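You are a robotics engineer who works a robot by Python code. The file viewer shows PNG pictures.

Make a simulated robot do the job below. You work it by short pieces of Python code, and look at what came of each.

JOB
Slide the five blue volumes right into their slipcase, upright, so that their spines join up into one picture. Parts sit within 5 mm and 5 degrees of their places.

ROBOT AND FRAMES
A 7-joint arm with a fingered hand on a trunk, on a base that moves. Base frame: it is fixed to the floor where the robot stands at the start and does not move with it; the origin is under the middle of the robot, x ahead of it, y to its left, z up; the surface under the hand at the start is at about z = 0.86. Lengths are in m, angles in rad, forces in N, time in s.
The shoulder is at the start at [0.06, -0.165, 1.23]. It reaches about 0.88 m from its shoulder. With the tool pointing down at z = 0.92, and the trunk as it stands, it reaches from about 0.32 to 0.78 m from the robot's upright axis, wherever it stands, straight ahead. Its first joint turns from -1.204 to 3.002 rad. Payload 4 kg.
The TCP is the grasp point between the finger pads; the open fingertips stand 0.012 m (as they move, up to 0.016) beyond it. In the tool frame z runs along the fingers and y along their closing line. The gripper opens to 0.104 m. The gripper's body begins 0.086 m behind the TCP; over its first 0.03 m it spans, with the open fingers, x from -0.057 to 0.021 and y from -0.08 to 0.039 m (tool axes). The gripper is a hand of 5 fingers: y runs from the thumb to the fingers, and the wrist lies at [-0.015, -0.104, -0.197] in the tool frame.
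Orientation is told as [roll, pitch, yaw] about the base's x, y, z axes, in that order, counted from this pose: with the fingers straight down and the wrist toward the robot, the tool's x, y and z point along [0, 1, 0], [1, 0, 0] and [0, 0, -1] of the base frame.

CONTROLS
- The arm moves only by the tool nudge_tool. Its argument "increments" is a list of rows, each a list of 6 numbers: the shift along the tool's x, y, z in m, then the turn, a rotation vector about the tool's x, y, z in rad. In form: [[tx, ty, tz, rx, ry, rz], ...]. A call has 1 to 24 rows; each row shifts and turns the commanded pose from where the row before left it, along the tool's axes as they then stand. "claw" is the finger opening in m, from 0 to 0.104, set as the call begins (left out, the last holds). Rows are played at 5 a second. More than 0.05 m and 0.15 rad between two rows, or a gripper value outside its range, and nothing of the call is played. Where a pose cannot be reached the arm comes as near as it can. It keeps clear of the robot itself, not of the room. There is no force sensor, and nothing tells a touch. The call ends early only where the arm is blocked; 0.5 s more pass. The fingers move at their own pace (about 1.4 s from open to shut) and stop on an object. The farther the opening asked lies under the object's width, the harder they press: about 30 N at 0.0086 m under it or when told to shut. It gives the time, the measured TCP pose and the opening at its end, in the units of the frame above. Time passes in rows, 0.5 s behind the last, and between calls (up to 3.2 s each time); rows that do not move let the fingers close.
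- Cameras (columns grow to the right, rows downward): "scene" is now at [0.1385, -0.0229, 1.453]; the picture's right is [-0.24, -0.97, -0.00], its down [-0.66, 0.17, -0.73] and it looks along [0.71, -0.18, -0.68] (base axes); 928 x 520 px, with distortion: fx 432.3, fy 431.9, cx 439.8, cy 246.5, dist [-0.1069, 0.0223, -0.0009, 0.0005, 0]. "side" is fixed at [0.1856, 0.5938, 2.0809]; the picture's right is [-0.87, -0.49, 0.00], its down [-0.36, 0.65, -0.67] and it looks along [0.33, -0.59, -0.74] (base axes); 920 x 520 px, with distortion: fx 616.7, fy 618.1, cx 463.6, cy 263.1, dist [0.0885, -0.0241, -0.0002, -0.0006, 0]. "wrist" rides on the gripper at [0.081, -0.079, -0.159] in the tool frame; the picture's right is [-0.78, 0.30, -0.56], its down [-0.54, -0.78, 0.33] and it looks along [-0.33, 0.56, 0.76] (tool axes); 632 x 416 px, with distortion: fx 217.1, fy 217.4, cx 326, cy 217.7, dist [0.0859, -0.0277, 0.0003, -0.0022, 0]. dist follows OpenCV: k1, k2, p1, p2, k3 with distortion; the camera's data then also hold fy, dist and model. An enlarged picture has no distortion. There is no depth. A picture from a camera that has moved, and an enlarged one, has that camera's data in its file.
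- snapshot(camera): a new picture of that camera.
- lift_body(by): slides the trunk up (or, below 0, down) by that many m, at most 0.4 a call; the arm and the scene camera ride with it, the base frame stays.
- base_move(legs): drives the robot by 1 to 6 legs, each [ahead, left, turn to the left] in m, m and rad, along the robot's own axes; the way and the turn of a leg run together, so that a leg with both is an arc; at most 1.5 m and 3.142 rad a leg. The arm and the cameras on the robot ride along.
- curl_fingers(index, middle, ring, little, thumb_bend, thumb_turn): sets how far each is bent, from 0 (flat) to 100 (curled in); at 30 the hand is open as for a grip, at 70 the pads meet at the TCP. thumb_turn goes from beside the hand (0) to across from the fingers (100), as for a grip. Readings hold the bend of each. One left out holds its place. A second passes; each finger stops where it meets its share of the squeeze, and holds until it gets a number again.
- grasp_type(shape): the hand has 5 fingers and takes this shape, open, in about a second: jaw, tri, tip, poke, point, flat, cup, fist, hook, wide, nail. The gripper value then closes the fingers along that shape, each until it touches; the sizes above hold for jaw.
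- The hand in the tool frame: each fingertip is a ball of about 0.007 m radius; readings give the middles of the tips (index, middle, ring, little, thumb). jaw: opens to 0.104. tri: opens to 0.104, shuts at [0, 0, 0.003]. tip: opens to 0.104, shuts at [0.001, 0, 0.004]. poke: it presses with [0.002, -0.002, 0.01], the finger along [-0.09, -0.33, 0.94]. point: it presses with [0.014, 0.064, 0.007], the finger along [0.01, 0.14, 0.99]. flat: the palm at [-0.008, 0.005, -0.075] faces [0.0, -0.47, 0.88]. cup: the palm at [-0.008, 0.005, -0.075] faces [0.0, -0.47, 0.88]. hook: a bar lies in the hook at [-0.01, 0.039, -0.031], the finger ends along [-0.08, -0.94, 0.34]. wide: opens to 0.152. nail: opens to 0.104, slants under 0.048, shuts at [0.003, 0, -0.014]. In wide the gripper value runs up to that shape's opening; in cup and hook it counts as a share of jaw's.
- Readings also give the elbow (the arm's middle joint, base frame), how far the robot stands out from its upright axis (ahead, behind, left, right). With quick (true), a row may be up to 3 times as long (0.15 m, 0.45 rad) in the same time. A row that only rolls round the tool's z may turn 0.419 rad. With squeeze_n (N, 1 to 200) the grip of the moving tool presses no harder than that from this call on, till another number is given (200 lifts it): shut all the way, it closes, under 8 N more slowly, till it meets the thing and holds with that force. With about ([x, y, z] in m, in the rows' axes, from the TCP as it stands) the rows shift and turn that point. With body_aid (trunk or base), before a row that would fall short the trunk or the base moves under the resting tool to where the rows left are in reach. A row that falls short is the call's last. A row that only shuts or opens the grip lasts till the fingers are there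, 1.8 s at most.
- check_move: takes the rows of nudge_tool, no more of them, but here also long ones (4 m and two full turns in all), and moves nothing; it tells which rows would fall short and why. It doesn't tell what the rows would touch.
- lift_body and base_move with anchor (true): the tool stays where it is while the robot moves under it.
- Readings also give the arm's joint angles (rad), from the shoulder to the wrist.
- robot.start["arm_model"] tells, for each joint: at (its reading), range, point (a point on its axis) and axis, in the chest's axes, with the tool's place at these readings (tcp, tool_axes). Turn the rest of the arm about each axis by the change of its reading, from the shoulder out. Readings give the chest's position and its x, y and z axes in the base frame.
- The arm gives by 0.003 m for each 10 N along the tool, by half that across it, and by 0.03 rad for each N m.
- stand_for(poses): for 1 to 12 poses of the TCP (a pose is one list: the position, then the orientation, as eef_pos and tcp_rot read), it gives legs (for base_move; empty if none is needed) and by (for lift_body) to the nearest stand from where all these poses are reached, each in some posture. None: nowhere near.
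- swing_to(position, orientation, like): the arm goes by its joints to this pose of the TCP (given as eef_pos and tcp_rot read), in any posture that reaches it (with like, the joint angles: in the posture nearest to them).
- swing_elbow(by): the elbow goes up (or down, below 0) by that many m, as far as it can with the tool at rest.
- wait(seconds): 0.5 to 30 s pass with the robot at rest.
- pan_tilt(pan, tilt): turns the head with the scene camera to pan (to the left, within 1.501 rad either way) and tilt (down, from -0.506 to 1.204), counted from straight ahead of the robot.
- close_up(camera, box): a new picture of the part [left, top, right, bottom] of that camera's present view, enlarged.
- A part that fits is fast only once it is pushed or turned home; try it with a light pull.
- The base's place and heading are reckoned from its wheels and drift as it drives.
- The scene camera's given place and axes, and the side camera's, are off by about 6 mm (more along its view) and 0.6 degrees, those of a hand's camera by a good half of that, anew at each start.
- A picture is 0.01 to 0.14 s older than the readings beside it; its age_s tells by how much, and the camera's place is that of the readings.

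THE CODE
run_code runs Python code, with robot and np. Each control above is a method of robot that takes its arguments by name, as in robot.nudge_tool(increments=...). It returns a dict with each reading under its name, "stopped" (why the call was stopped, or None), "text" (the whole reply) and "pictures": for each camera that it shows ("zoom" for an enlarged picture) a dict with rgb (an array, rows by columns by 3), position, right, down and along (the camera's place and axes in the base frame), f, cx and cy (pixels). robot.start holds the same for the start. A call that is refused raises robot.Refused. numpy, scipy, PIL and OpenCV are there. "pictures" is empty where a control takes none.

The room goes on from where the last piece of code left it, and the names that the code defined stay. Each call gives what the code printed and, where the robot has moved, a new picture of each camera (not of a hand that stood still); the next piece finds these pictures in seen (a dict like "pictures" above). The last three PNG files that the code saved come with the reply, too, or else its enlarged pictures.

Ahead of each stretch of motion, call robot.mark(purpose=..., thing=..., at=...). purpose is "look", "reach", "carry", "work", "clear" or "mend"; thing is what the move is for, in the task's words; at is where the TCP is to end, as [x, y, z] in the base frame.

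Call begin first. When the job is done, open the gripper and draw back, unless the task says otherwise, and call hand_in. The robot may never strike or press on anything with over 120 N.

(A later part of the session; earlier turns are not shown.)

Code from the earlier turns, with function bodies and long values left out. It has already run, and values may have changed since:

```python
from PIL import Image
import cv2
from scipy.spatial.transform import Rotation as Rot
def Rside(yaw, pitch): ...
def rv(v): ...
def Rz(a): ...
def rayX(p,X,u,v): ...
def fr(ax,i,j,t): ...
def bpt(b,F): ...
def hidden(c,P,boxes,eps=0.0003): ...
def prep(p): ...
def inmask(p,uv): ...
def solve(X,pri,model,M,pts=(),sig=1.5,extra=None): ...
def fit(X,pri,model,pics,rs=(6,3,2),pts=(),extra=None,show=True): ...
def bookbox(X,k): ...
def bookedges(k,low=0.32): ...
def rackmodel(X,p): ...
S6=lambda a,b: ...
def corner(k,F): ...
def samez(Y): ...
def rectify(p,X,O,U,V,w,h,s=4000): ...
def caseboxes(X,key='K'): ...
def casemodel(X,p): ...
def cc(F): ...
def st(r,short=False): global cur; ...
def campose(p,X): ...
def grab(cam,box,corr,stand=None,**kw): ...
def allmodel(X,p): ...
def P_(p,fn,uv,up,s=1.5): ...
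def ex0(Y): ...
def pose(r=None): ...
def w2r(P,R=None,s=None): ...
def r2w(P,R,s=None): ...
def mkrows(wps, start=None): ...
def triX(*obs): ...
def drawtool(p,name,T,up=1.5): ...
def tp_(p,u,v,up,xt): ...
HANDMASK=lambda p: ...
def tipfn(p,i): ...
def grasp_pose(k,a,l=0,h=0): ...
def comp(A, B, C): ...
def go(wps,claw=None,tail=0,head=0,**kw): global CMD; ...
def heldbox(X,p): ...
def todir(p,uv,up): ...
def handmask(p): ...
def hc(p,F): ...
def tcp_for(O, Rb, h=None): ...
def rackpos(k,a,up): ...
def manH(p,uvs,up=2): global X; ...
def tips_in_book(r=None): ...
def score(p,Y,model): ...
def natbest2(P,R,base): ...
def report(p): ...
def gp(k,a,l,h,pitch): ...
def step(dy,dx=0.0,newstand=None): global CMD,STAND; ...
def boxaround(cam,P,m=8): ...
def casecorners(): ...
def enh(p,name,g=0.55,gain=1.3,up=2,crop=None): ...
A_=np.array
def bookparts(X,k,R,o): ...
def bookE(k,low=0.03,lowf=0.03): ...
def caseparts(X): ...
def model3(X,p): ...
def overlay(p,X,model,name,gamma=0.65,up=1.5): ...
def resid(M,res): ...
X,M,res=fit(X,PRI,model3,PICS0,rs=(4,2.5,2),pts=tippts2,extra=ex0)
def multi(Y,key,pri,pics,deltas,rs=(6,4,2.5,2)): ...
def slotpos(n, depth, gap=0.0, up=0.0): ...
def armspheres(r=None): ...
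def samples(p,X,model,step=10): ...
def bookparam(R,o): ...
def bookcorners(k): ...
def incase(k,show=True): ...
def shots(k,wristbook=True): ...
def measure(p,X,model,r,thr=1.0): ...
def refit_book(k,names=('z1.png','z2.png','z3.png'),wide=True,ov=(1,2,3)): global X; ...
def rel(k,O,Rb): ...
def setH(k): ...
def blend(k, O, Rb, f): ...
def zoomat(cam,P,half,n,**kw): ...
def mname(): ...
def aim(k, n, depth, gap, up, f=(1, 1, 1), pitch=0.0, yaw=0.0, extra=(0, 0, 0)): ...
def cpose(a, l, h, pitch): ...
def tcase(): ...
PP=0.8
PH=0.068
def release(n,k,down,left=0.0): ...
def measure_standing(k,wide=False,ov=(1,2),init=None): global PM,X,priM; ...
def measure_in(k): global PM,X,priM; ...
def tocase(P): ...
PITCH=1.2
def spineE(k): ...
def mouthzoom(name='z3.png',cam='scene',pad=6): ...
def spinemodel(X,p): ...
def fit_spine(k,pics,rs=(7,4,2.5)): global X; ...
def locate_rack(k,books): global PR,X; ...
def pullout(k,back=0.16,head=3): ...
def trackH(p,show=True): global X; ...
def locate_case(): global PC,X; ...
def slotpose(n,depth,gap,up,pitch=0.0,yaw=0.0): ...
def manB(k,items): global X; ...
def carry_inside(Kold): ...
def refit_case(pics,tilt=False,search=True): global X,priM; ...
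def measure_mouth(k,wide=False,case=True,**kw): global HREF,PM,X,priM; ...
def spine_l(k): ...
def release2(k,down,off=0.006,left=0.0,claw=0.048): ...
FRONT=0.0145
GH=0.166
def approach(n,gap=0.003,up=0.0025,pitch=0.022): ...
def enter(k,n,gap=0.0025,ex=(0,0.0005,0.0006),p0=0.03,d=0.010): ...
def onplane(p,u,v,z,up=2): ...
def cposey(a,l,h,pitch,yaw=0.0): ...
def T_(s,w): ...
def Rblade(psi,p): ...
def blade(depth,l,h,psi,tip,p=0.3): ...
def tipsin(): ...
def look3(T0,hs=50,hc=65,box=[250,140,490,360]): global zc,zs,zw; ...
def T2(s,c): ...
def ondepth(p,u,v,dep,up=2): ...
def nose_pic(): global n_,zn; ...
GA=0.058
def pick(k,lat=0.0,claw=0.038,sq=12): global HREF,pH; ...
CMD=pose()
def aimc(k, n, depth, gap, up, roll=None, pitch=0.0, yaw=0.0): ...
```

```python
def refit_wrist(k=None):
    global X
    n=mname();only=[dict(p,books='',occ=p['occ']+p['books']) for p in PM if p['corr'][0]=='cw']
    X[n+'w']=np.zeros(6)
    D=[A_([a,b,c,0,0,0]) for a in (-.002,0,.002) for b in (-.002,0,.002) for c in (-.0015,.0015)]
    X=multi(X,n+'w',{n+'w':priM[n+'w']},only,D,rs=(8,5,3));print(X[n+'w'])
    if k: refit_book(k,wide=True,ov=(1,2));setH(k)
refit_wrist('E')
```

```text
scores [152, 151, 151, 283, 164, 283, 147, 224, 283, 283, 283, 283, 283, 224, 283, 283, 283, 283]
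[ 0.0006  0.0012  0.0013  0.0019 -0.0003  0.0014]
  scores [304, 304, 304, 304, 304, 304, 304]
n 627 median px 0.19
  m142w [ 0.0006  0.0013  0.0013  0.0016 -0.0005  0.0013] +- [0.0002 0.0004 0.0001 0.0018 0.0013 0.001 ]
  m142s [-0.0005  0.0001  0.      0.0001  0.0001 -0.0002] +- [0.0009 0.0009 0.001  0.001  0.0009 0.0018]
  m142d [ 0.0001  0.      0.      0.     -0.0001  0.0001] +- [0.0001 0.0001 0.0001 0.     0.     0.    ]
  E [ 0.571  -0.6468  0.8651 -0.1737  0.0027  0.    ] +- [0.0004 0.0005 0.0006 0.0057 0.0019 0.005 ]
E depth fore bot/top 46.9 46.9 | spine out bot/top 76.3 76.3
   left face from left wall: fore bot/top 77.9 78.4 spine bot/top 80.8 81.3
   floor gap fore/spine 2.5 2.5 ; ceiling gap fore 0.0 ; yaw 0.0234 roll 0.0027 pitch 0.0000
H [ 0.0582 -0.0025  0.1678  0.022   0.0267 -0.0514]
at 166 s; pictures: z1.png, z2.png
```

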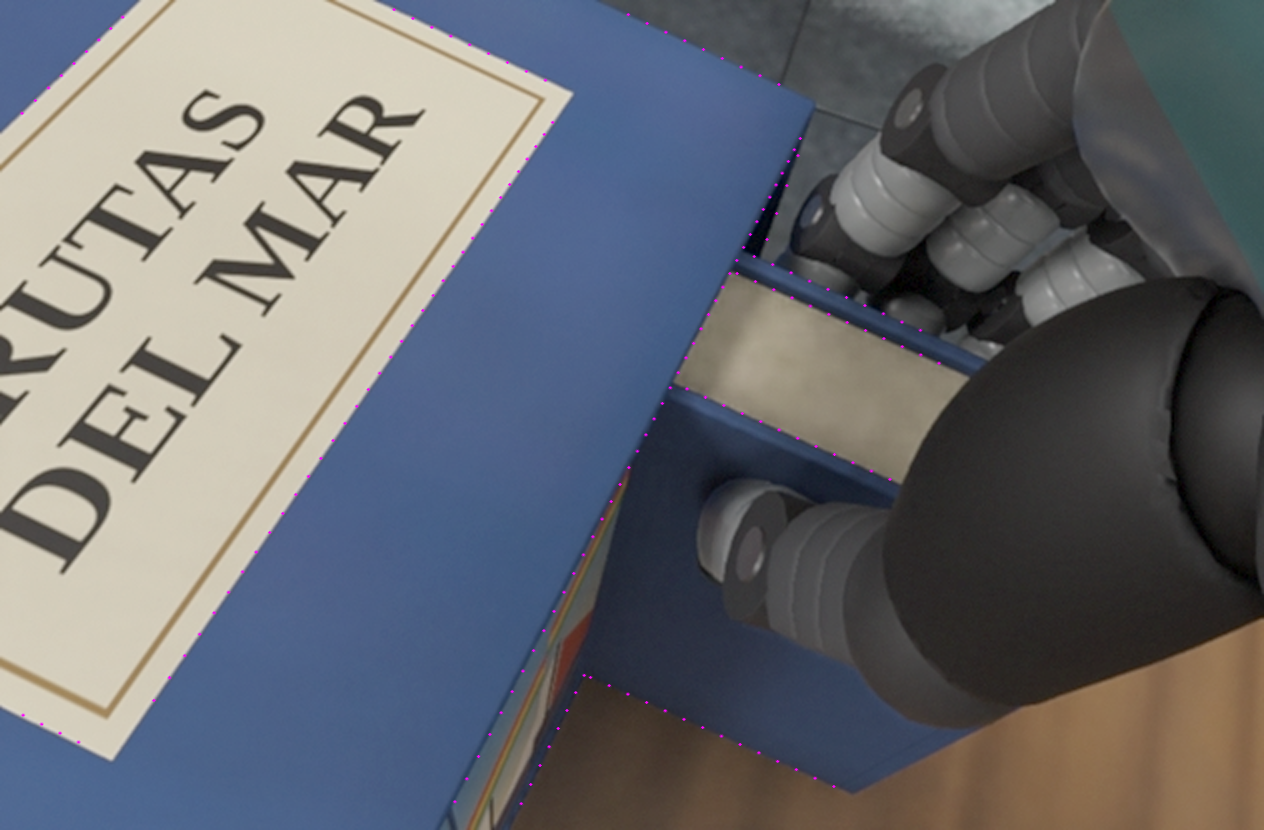

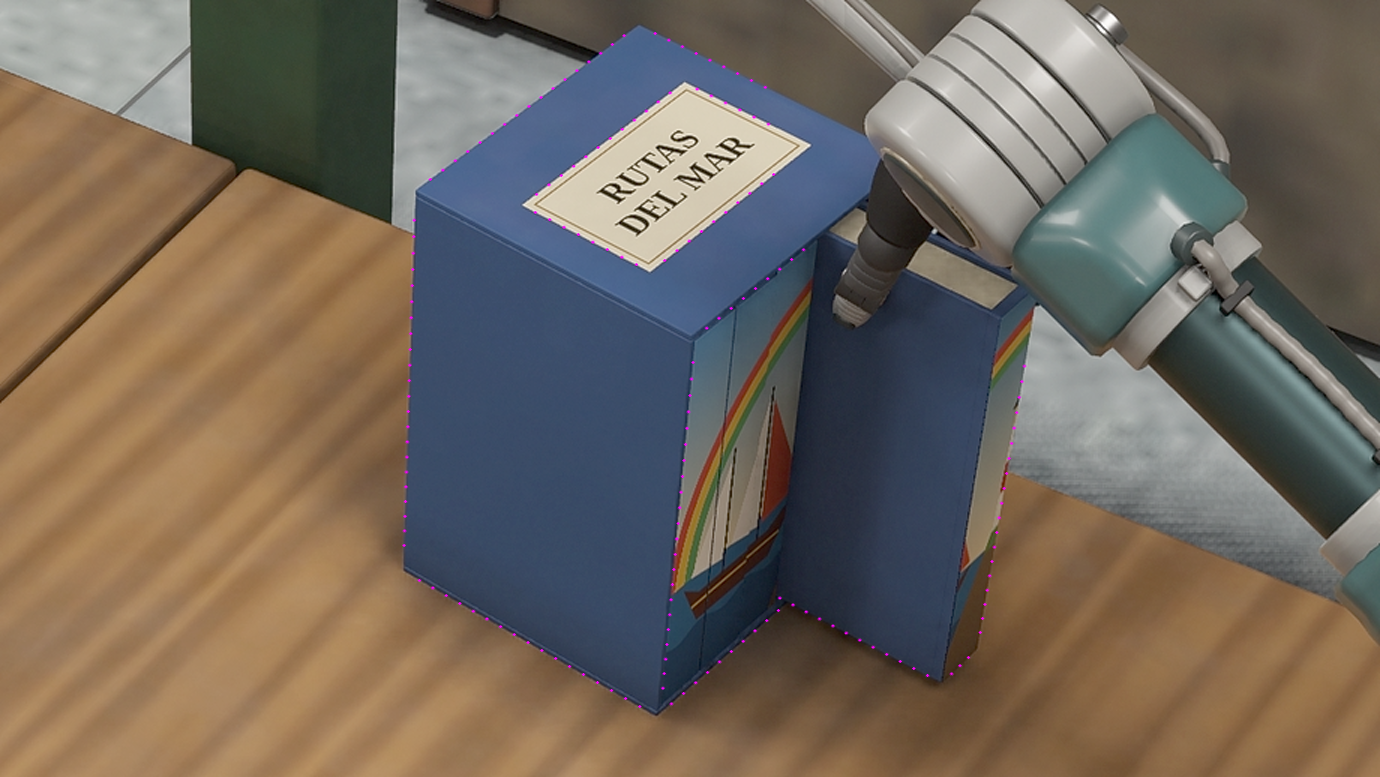

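```python
release2('E',0.0035,off=0.008,left=0.0,claw=0.046)
X['E'][2]=0.8598;X['E'][4]=0;X['E'][5]=-0.036
M,res=measure_standing('E',wide=True,ov=(1,2));print(tcase())
```

```text
t 166.7 stopped None pos [0.6197, -0.6606, 1.0302] rot [0.402, -0.021, -1.698] gap 0.0184
   q [0.759, 0.278, 0.079, 1.199, -0.476, -1.527, 1.501] elbow [0.2445, -0.4729, 1.0976] base [-0.0491, -0.2099, -0.025] chest z 1.3192
   err mm [ 0.5 -2.5  1.1] rad [-0.0009 -0.0024 -0.0008] rows 2
t 170.3 stopped None pos [0.5356, -0.6439, 1.0222] rot [0.521, 0.004, -1.776] gap 0.0437
   q [0.45, 0.251, 0.157, 1.653, -0.476, -1.616, 1.566] elbow [0.1678, -0.4646, 1.0321] base [-0.0491, -0.2099, -0.025] chest z 1.3203
   err mm [ 1.7 -1.5 -0.4] rad [ 0.0039 -0.001  -0.0015] rows 9
t 171.8 stopped None pos [0.5381, -0.6428, 0.9303] rot [0.763, -0.002, -1.77] gap 0.0075
   q [0.239, 0.195, 0.168, 1.56, -0.569, -1.176, 1.901] elbow [0.1052, -0.4429, 1.0016] base [-0.0491, -0.2099, -0.025] chest z 1.3206
   err mm [-0.1 -1.6 -0.3] rad [-0.0004  0.008   0.0045] rows 5
[[0.0066, 0.0082, 0.0025], [-0.0107, 0.0089, 0.0029], [-0.0271, 0.0109, -0.0002], [-0.0433, 0.0132, -0.0137], [0.0005, -0.0084, 0.0016]]
  scores [281, 280, 300, 300, 281, 281, 300]
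n 799 median px 0.17
  m143w [ 0.0005  0.0007  0.0005 -0.0003  0.     -0.0009] +- [0.0003 0.0003 0.0002 0.001  0.0017 0.0016]
  m143s [-0.0005  0.0003 -0.0002  0.     -0.     -0.0011] +- [0.0008 0.0008 0.0008 0.0009 0.0009 0.0012]
  m143d [ 0.0001 -0.      0.      0.     -0.0001  0.0002] +- [0.0004 0.0004 0.0005 0.0003 0.0003 0.0005]
  E [ 0.5716 -0.6475  0.8598 -0.1762 -0.0011 -0.0383] +- [0.0003 0.0003 0.0002 0.004  0.0015 0.0026]
E depth fore bot/top 47.6 40.5 | spine out bot/top 75.6 82.7
   left face from left wall: fore bot/top 78.8 78.7 spine bot/top 81.3 81.3
   floor gap fore/spine 1.9 -2.8 ; ceiling gap fore 0.7 ; yaw 0.0209 roll -0.0011 pitch -0.0383
[-0.1021  0.0943  0.0677]
at 172 s; pictures: scene, wrist, side, z1.png, z2.png
```

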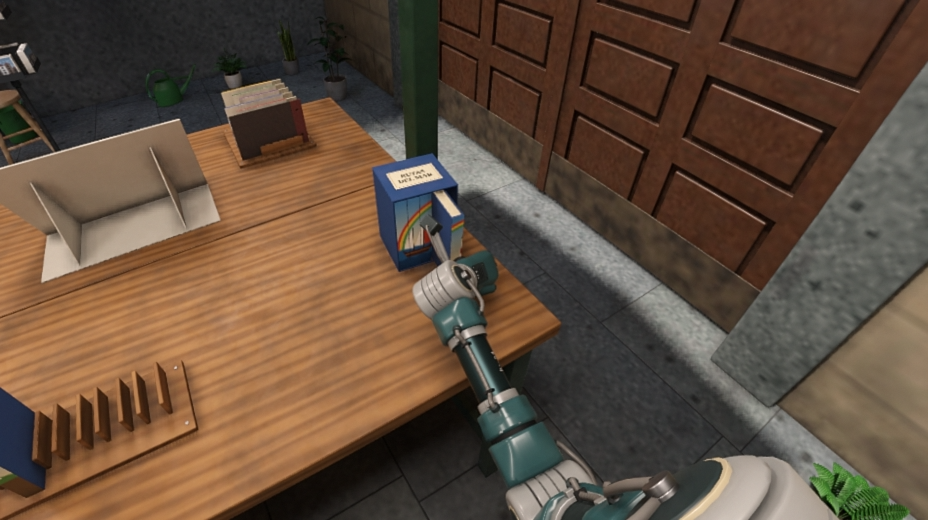

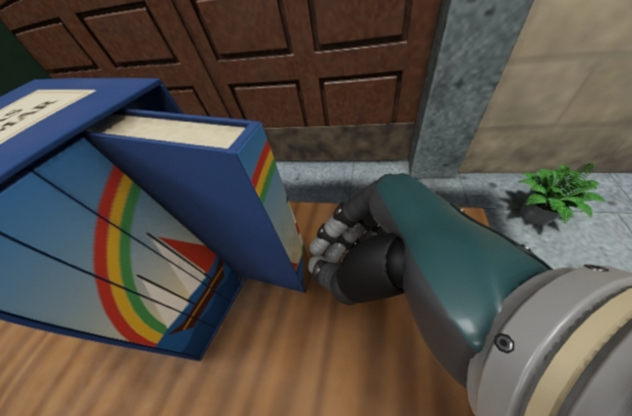

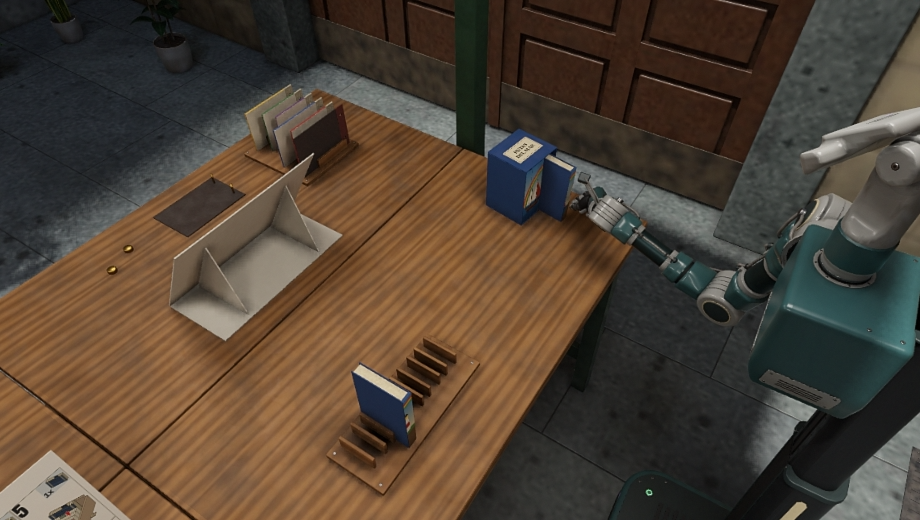

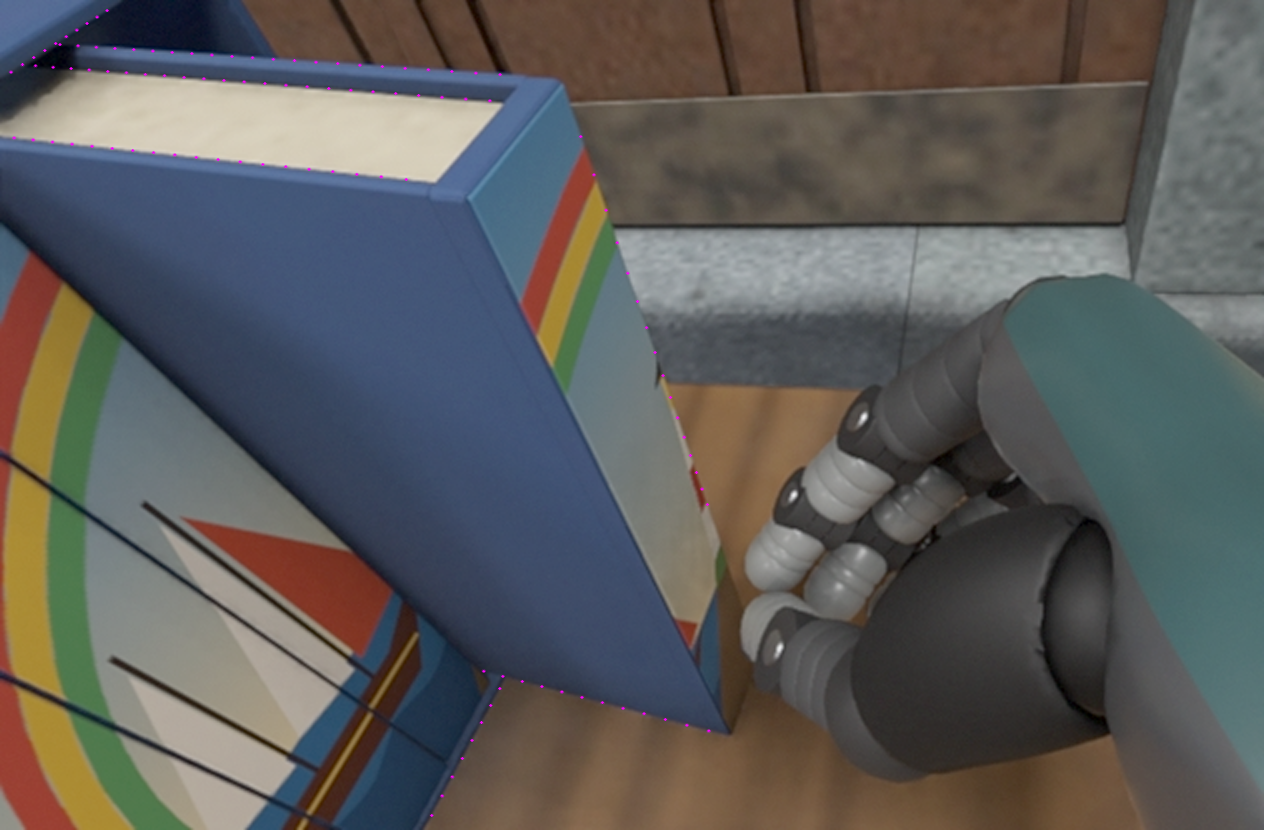

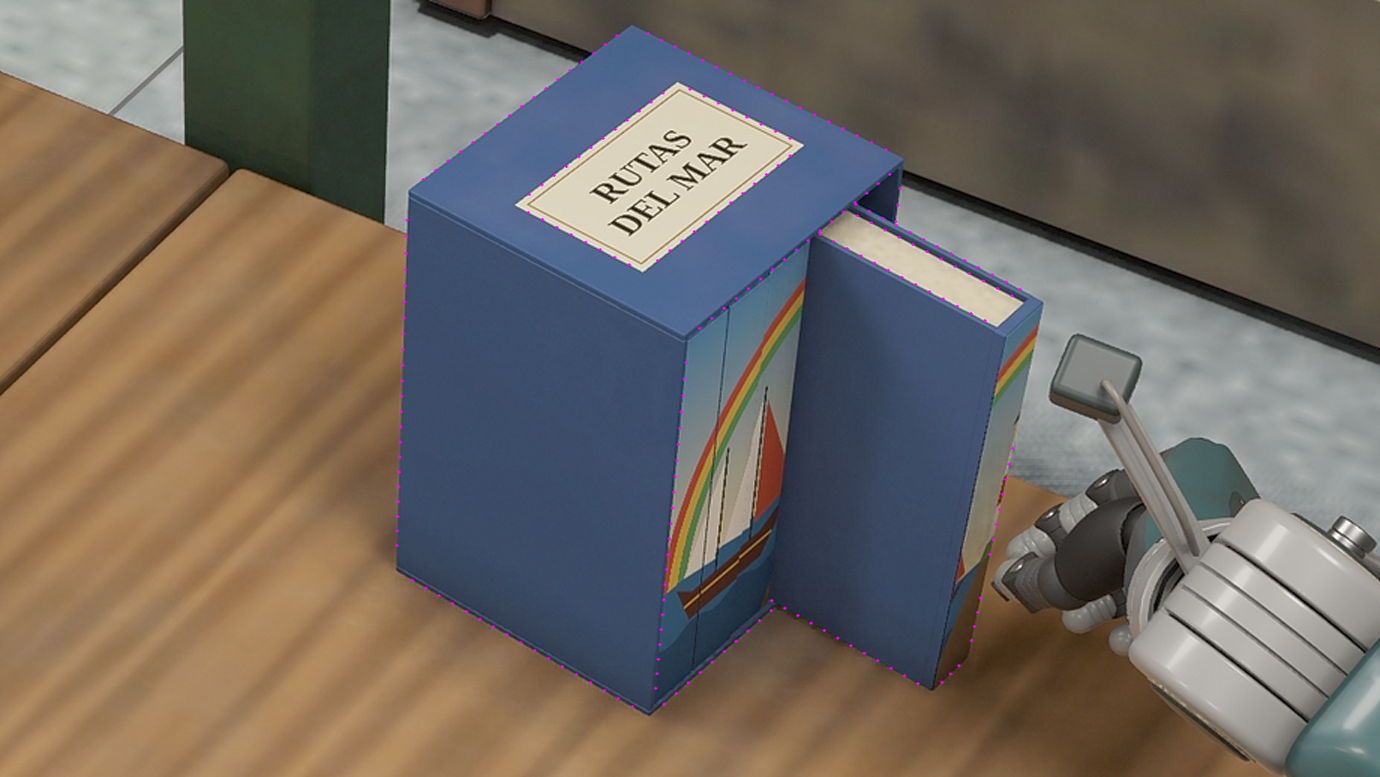

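```python
l,sp=spine_l('E');lt=0.0928
robot.mark(purpose='work',thing='fourth blue volume',at=list(cpose(-0.011-FRONT,lt-0.004,PH-0.002,PP)[0]))
go([(*cpose(sp-0.003-FRONT,lt,PH-0.001,PP),0.006),(*cpose(sp+0.016-FRONT,lt-0.0005,PH-0.001,PP),0.007),(*cpose(-0.034-FRONT,lt-0.0012,PH-0.001,PP),0.009)])
print(tcase(),cur['fingertips'])
X['E']=bookparam(*slotpos(3,X['dim'][0]-0.034,0.002,0)[::-1])
M,res=measure_standing('E',wide=True,ov=(1,2));refit_case(PM,search=False)
```

```text
t 173.8 stopped None pos [0.5905, -0.6529, 0.9299] rot [0.763, -0.004, -1.77] gap 0.0067
   q [0.398, 0.213, 0.136, 1.335, -0.592, -1.119, 1.943] elbow [0.1521, -0.4501, 1.0215] base [-0.0491, -0.2099, -0.025] chest z 1.3211
   err mm [-0.7 -1.9  0.3] rad [-0.0024  0.0084  0.0045] rows 8
[-0.0488  0.0936  0.0673] [[0.0064, 0.0097, 0.004], [-0.0101, 0.0104, 0.0038], [-0.0271, 0.0109, -0.0002], [-0.0433, 0.0132, -0.0137], [-0.0005, -0.0114, 0.0029]]
  scores [248, 248, 248, 248, 248, 248, 263]
n 691 median px 0.11
  m144w [ 0.0002  0.0006 -0.0004 -0.0001 -0.0021  0.0025] +- [0.0003 0.0003 0.0002 0.0011 0.0016 0.0016]
  m144s [-0.0005  0.0002 -0.      0.0002  0.0001 -0.0006] +- [0.0008 0.0008 0.0007 0.0009 0.0009 0.0013]
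  m144d [ 0.0001 -0.      0.      0.     -0.0002  0.0001] +- [0.0004 0.0004 0.0005 0.0003 0.0003 0.0005]
  E [ 0.6133 -0.6553  0.8627 -0.1713  0.0001  0.0018] +- [0.0004 0.0005 0.0003 0.0116 0.0022 0.0035]
E depth fore bot/top 90.1 90.4 | spine out bot/top 33.2 32.8
   left face from left wall: fore bot/top 77.8 77.8 spine bot/top 80.9 80.9
   floor gap fore/spine -0.1 0.2 ; ceiling gap fore 2.6 ; yaw 0.0257 roll 0.0001 pitch 0.0018
  scores [343]
case moved from start (mm,mm,mm,rad..) [ 1.7311 18.1763 -0.     -0.1152  0.0001  0.    ] wrist corr [ 0.0001  0.0006 -0.0004 -0.0002 -0.0021  0.0027]
at 174 s; pictures: scene, wrist, side, z1.png, z2.png
```

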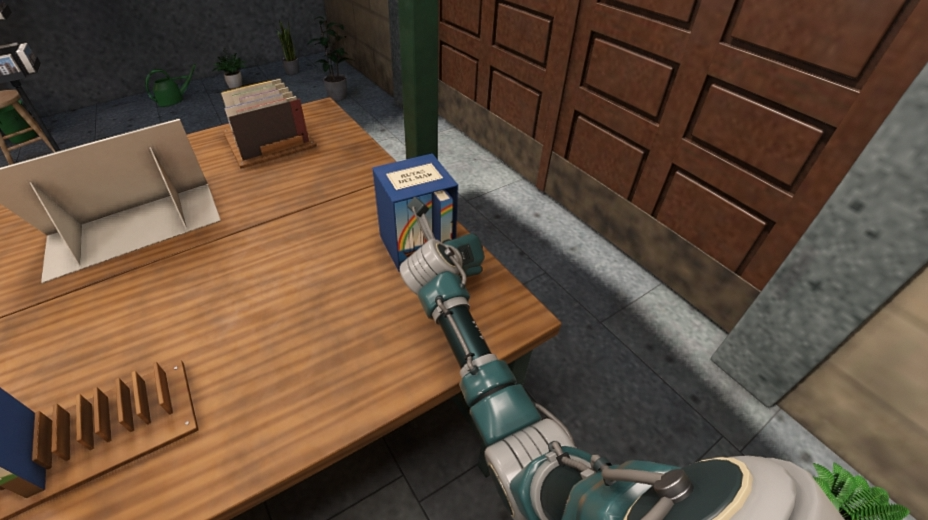

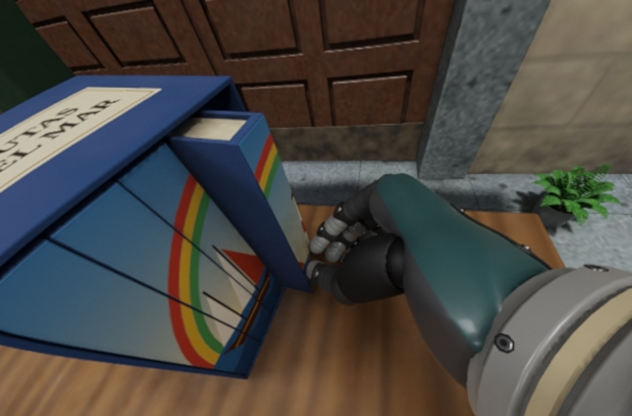

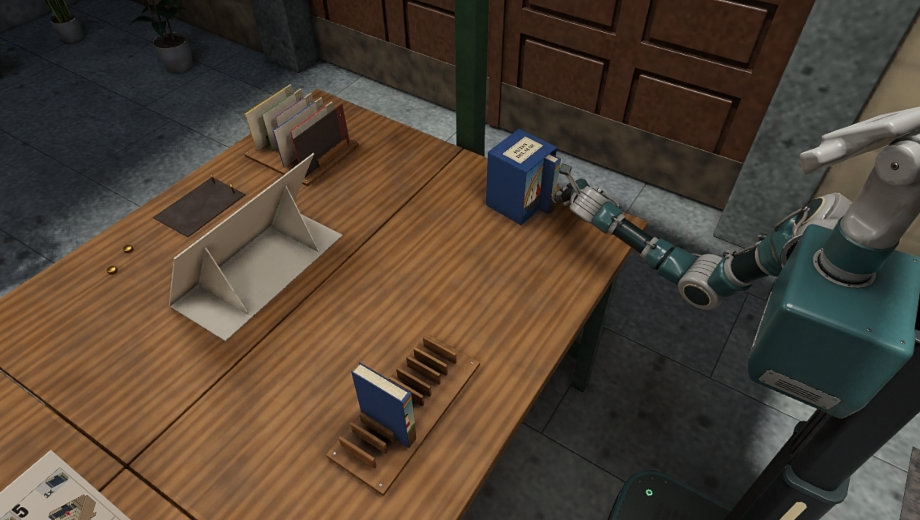

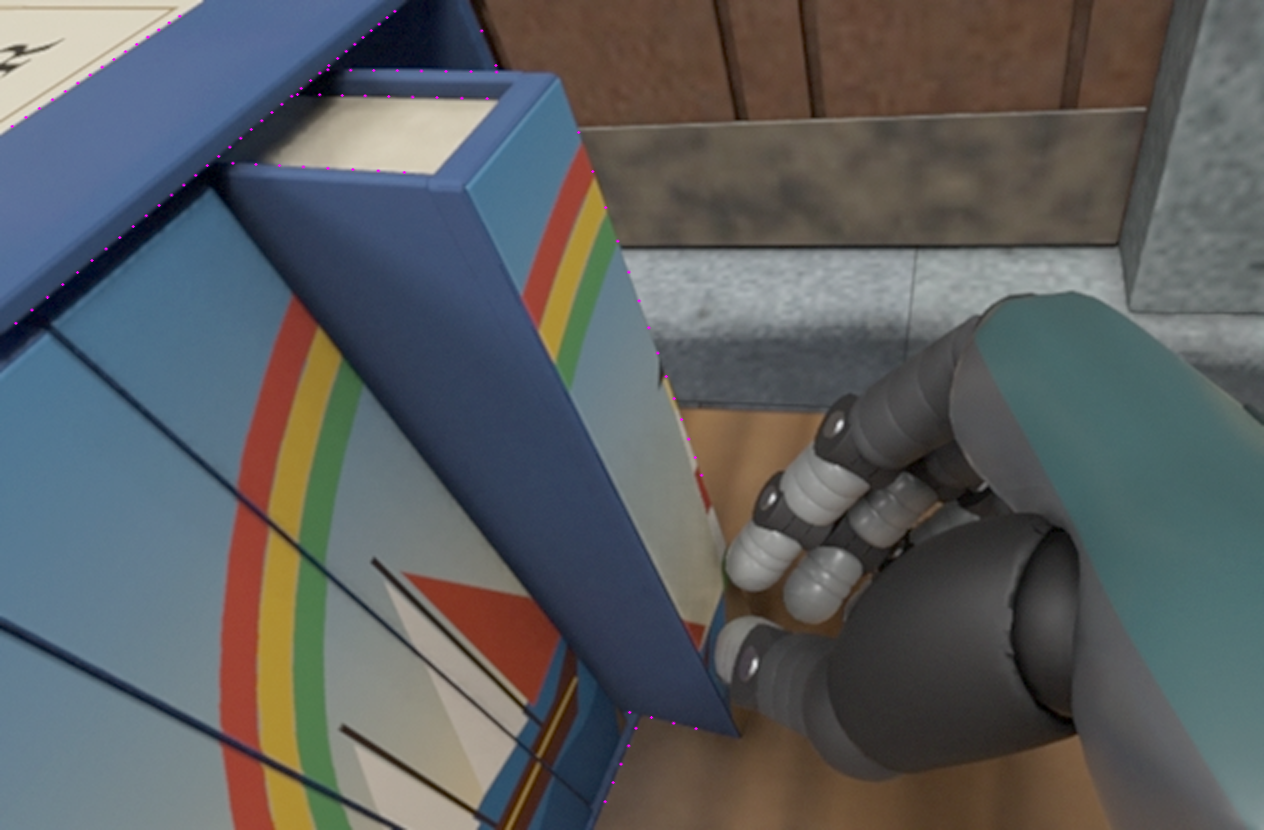

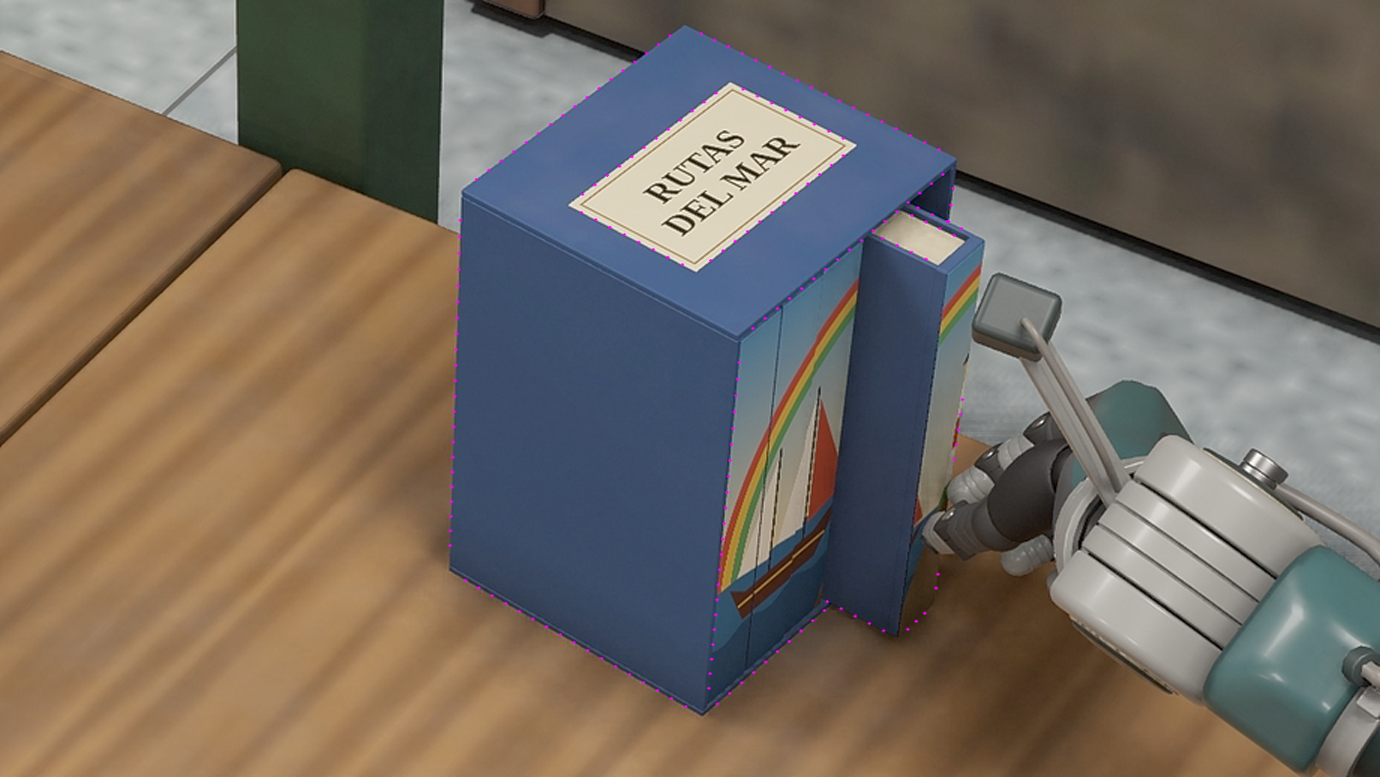

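```python
Rk=Rz(X['K'][3])
go([(CMD[0]+Rk@[0.023,0.0040,0],CMD[1],0.006)])
print(tcase(),cur['fingertips'])
X['E']=bookparam(*slotpos(3,X['dim'][0]-0.0105,0.0003,0)[::-1])
M,res=measure_standing('E',wide=True,ov=(1,2));refit_case(PM,search=False)
K=X['K'];Dd,W,Hh,t=X['cdim']
zt=zoomat('wrist',K[:3]+Rz(K[3])@[-0.004,W/2-t-0.088,0.187],42,mname())
Image.fromarray(cv2.resize(((zt['rgb']/255.)**0.65*255).astype(np.uint8),None,fx=2,fy=2,interpolation=cv2.INTER_CUBIC)).save('z3.png')
```

```text
t 174.9 stopped None pos [0.6122, -0.6521, 0.9284] rot [0.763, -0.002, -1.772] gap 0.0055
   q [0.473, 0.208, 0.124, 1.225, -0.618, -1.087, 1.967] elbow [0.1783, -0.451, 1.0325] base [-0.0491, -0.2099, -0.025] chest z 1.3203
   err mm [-2.3 -0.5 -1.2] rad [-0.0004  0.008   0.0025] rows 4
[-0.0278  0.0884  0.0658] [[0.0064, 0.0097, 0.004], [-0.0101, 0.0104, 0.0038], [-0.0271, 0.0109, -0.0002], [-0.0433, 0.0132, -0.0137], [-0.0005, -0.0114, 0.0029]]
  scores [269, 271, 269, 269, 271, 269, 271]
n 654 median px 0.15
  m145w [ 0.0001 -0.0003 -0.0002 -0.0008 -0.0008  0.0024] +- [0.0002 0.0002 0.0001 0.0012 0.0013 0.0014]
  m145s [-0.0002  0.0001 -0.      0.0002  0.0003 -0.0004] +- [0.0008 0.0008 0.0008 0.0009 0.0009 0.0014]
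  m145d [ 0.0001 -0.      0.      0.     -0.0001  0.0001] +- [0.0004 0.0004 0.0005 0.0003 0.0003 0.0005]
  E [ 0.6357 -0.6565  0.8632 -0.1498  0.0009  0.0027] +- [0.0006 0.0009 0.0005 0.0578 0.0054 0.0046]
E depth fore bot/top 112.1 112.6 | spine out bot/top 11.1 10.6
   left face from left wall: fore bot/top 71.8 72.0 spine bot/top 77.6 77.8
   floor gap fore/spine 0.3 0.6 ; ceiling gap fore 2.3 ; yaw 0.0469 roll 0.0009 pitch 0.0027
  scores [486]
case moved from start (mm,mm,mm,rad..) [ 1.7505 18.2785  0.     -0.1162  0.0001  0.    ] wrist corr [-0.     -0.0002 -0.0002 -0.0007 -0.0012  0.0019]
at 175 s; pictures: scene, wrist, side, z1.png, z2.png, z3.png
```

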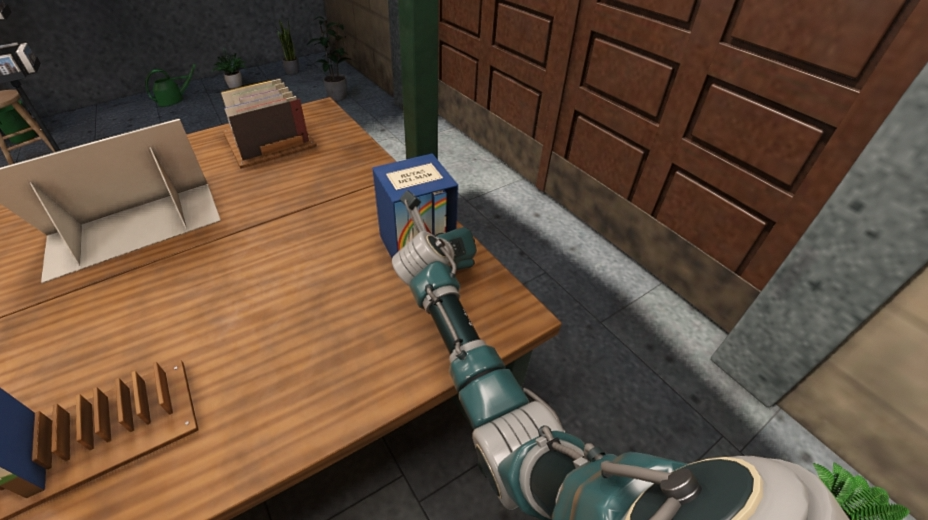

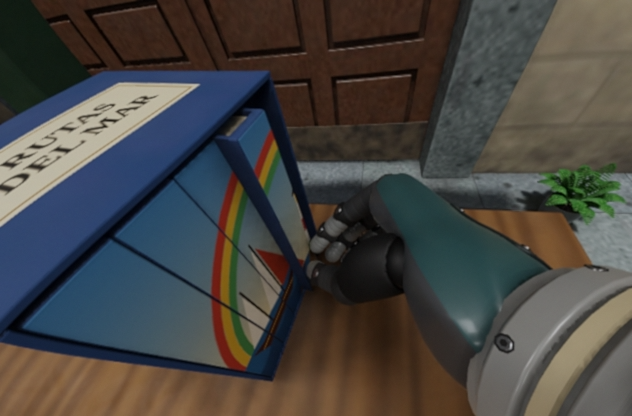

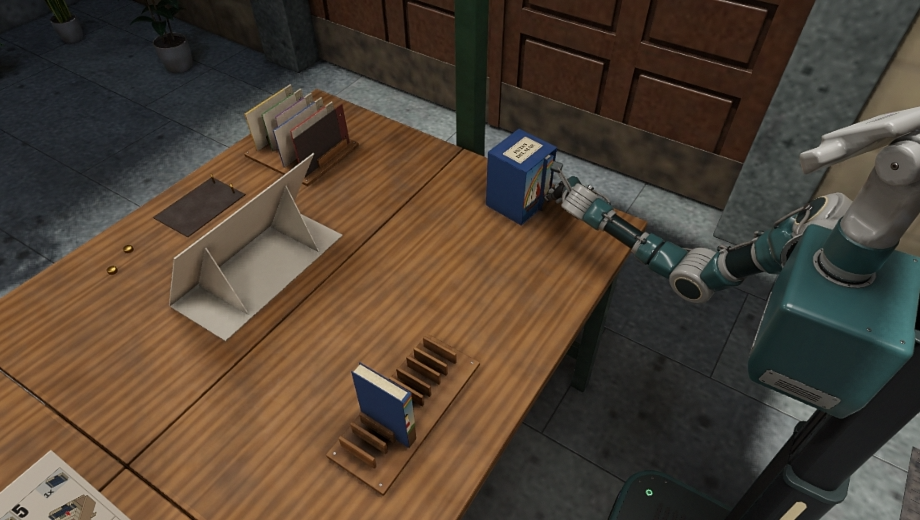

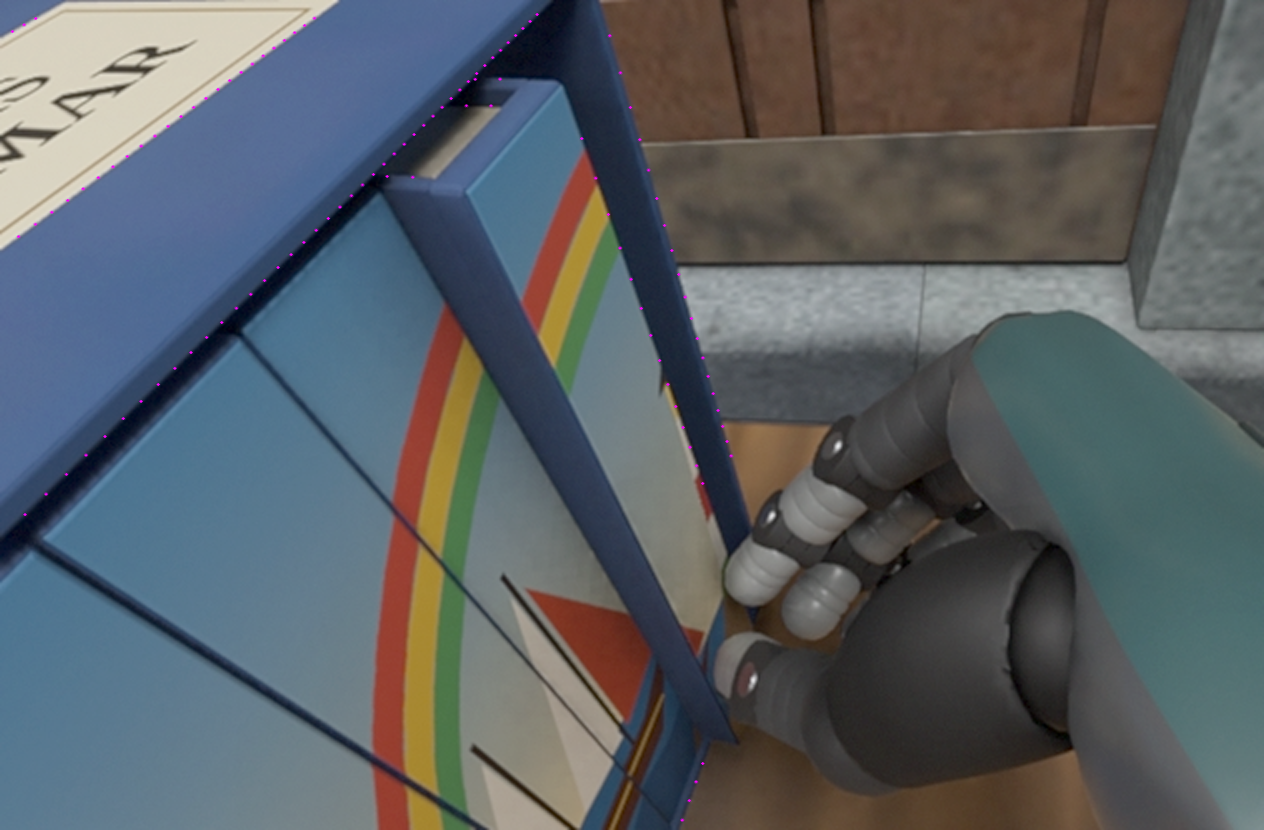

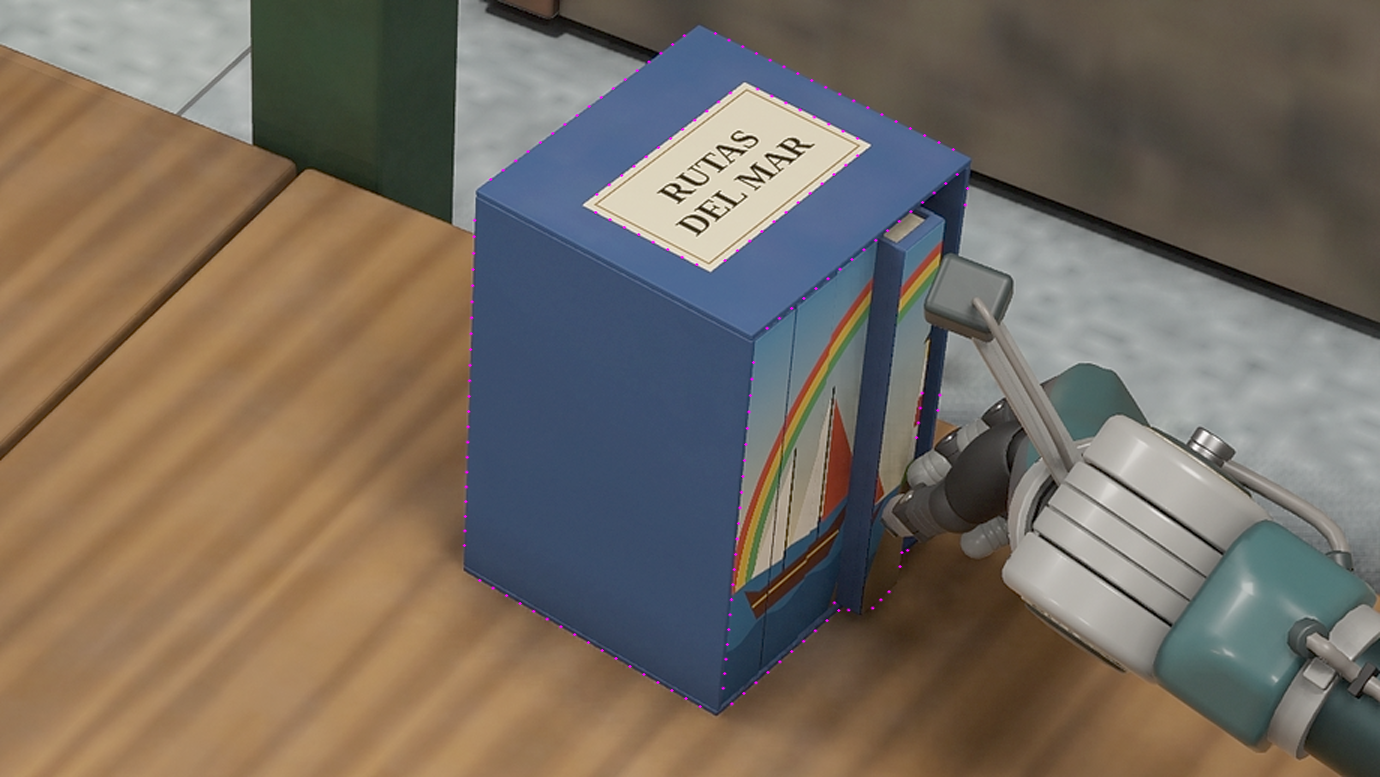

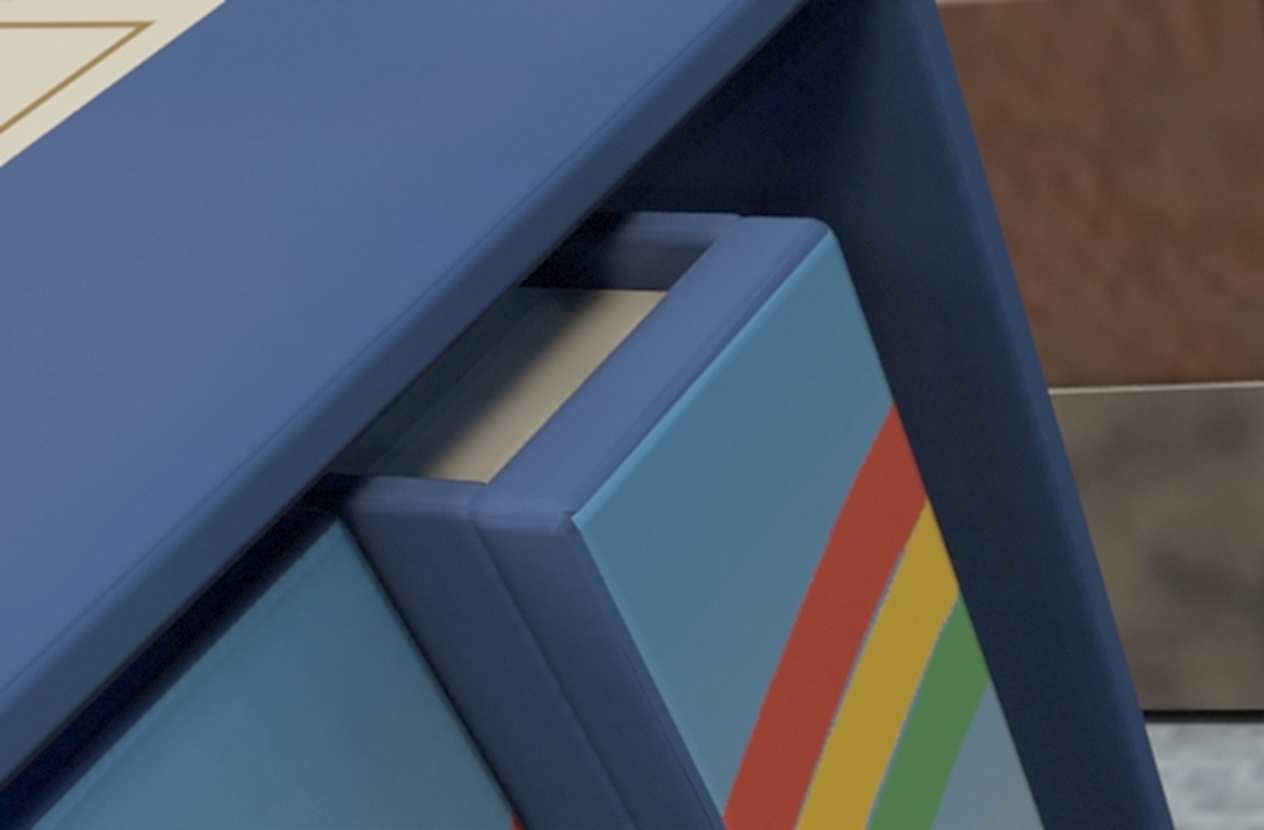

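```python
ztop=X['K'][2]+0.0027+0.1840
for nm,(u,v) in dict(C1=(35,829),C2=(337,519),E1=(574,517),E2=(828,231),Er1=(640,211),Er2=(738,213)).items(): print(nm,onplane(zt,u,v,ztop))
```

```text
C1 [  1.8  56.6 184. ]
C2 [  2.1  77.4 184. ]
E1 [ -9.6  78.8 184. ]
E2 [ -9.6 103.2 184. ]
Er1 [  2.3 104.7 184. ]
Er2 [ -3.5 104.7 184. ]
at 175 s; pictures: none, as the robot has not moved
```

```python
INSIDE='DACE'
X['E']=bookparam(*slotpos(3,X['dim'][0]-0.0103,0.0001,0)[::-1])
by=cur['robot x, y, heading'][1]
Pt=A_([0.567,by-0.335,1.098])
robot.mark(purpose='clear',thing='fourth blue volume',at=list(Pt))
go([(*cpose(-0.048,0.086,PH+0.004,PP),0.02),(*cpose(-0.07,0.06,0.12,0.92),0.04),(Pt+[-0.002,-0.02,-0.012],Rside(-0.09,PITCH-0.04),0.045),(Pt,Rside(-0.07,PITCH),0.03)],claw=0.038)
robot.mark(purpose='reach',thing='fifth blue volume',at=list(gp('B',GA,0,GH,PITCH)[0]))
step(0.682,-0.012,newstand='s9');CMD=pose()
X['s9']=X['s7'].copy()
locate_rack('B','B');print(X['s9'])
```

```text
t 177.0 stopped None pos [0.5667, -0.5463, 1.0973] rot [0.373, -0.001, -1.645] gap 0.0363
   q [0.695, 0.194, -0.049, 1.625, -0.503, -1.92, 1.421] elbow [0.2374, -0.4421, 1.0775] base [-0.0491, -0.2099, -0.025] chest z 1.3209
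   err mm [-0.3 -1.4 -0.7] rad [-0.0012 -0.0021 -0.0042] rows 8
t 180.9 stopped None pos [0.5674, 0.1208, 1.0959] rot [0.371, 0.0, -1.65] gap 0.0363
   q [0.695, 0.195, -0.047, 1.623, -0.501, -1.916, 1.421] elbow [0.2364, 0.2276, 1.0759] base [-0.0454, 0.4664, -0.026] chest z 1.3199
   meas-cmd [ -3.  -10.   -2.1] [-0.     -0.0002 -0.0082]
  scores [7, 10, 96, 105, 25, 8, 11, 105, 81, 22, 7, 43, 105, 36, 26]
n 114 median px 0.14
  s9 [0.0064 0.0028 0.0061] +- [0.001  0.0016 0.0024]
  m146w [-0.0001  0.0002  0.0003 -0.0005 -0.0007  0.0005] +- [0.0007 0.0007 0.0006 0.0018 0.0018 0.0019]
  m146s [0. 0. 0. 0. 0. 0.] +- [0.0007 0.0007 0.0007 0.002  0.002  0.002 ]
[0.0064 0.0028 0.0061]
at 181 s; pictures: scene, wrist, side, z1.png, z2.png
```

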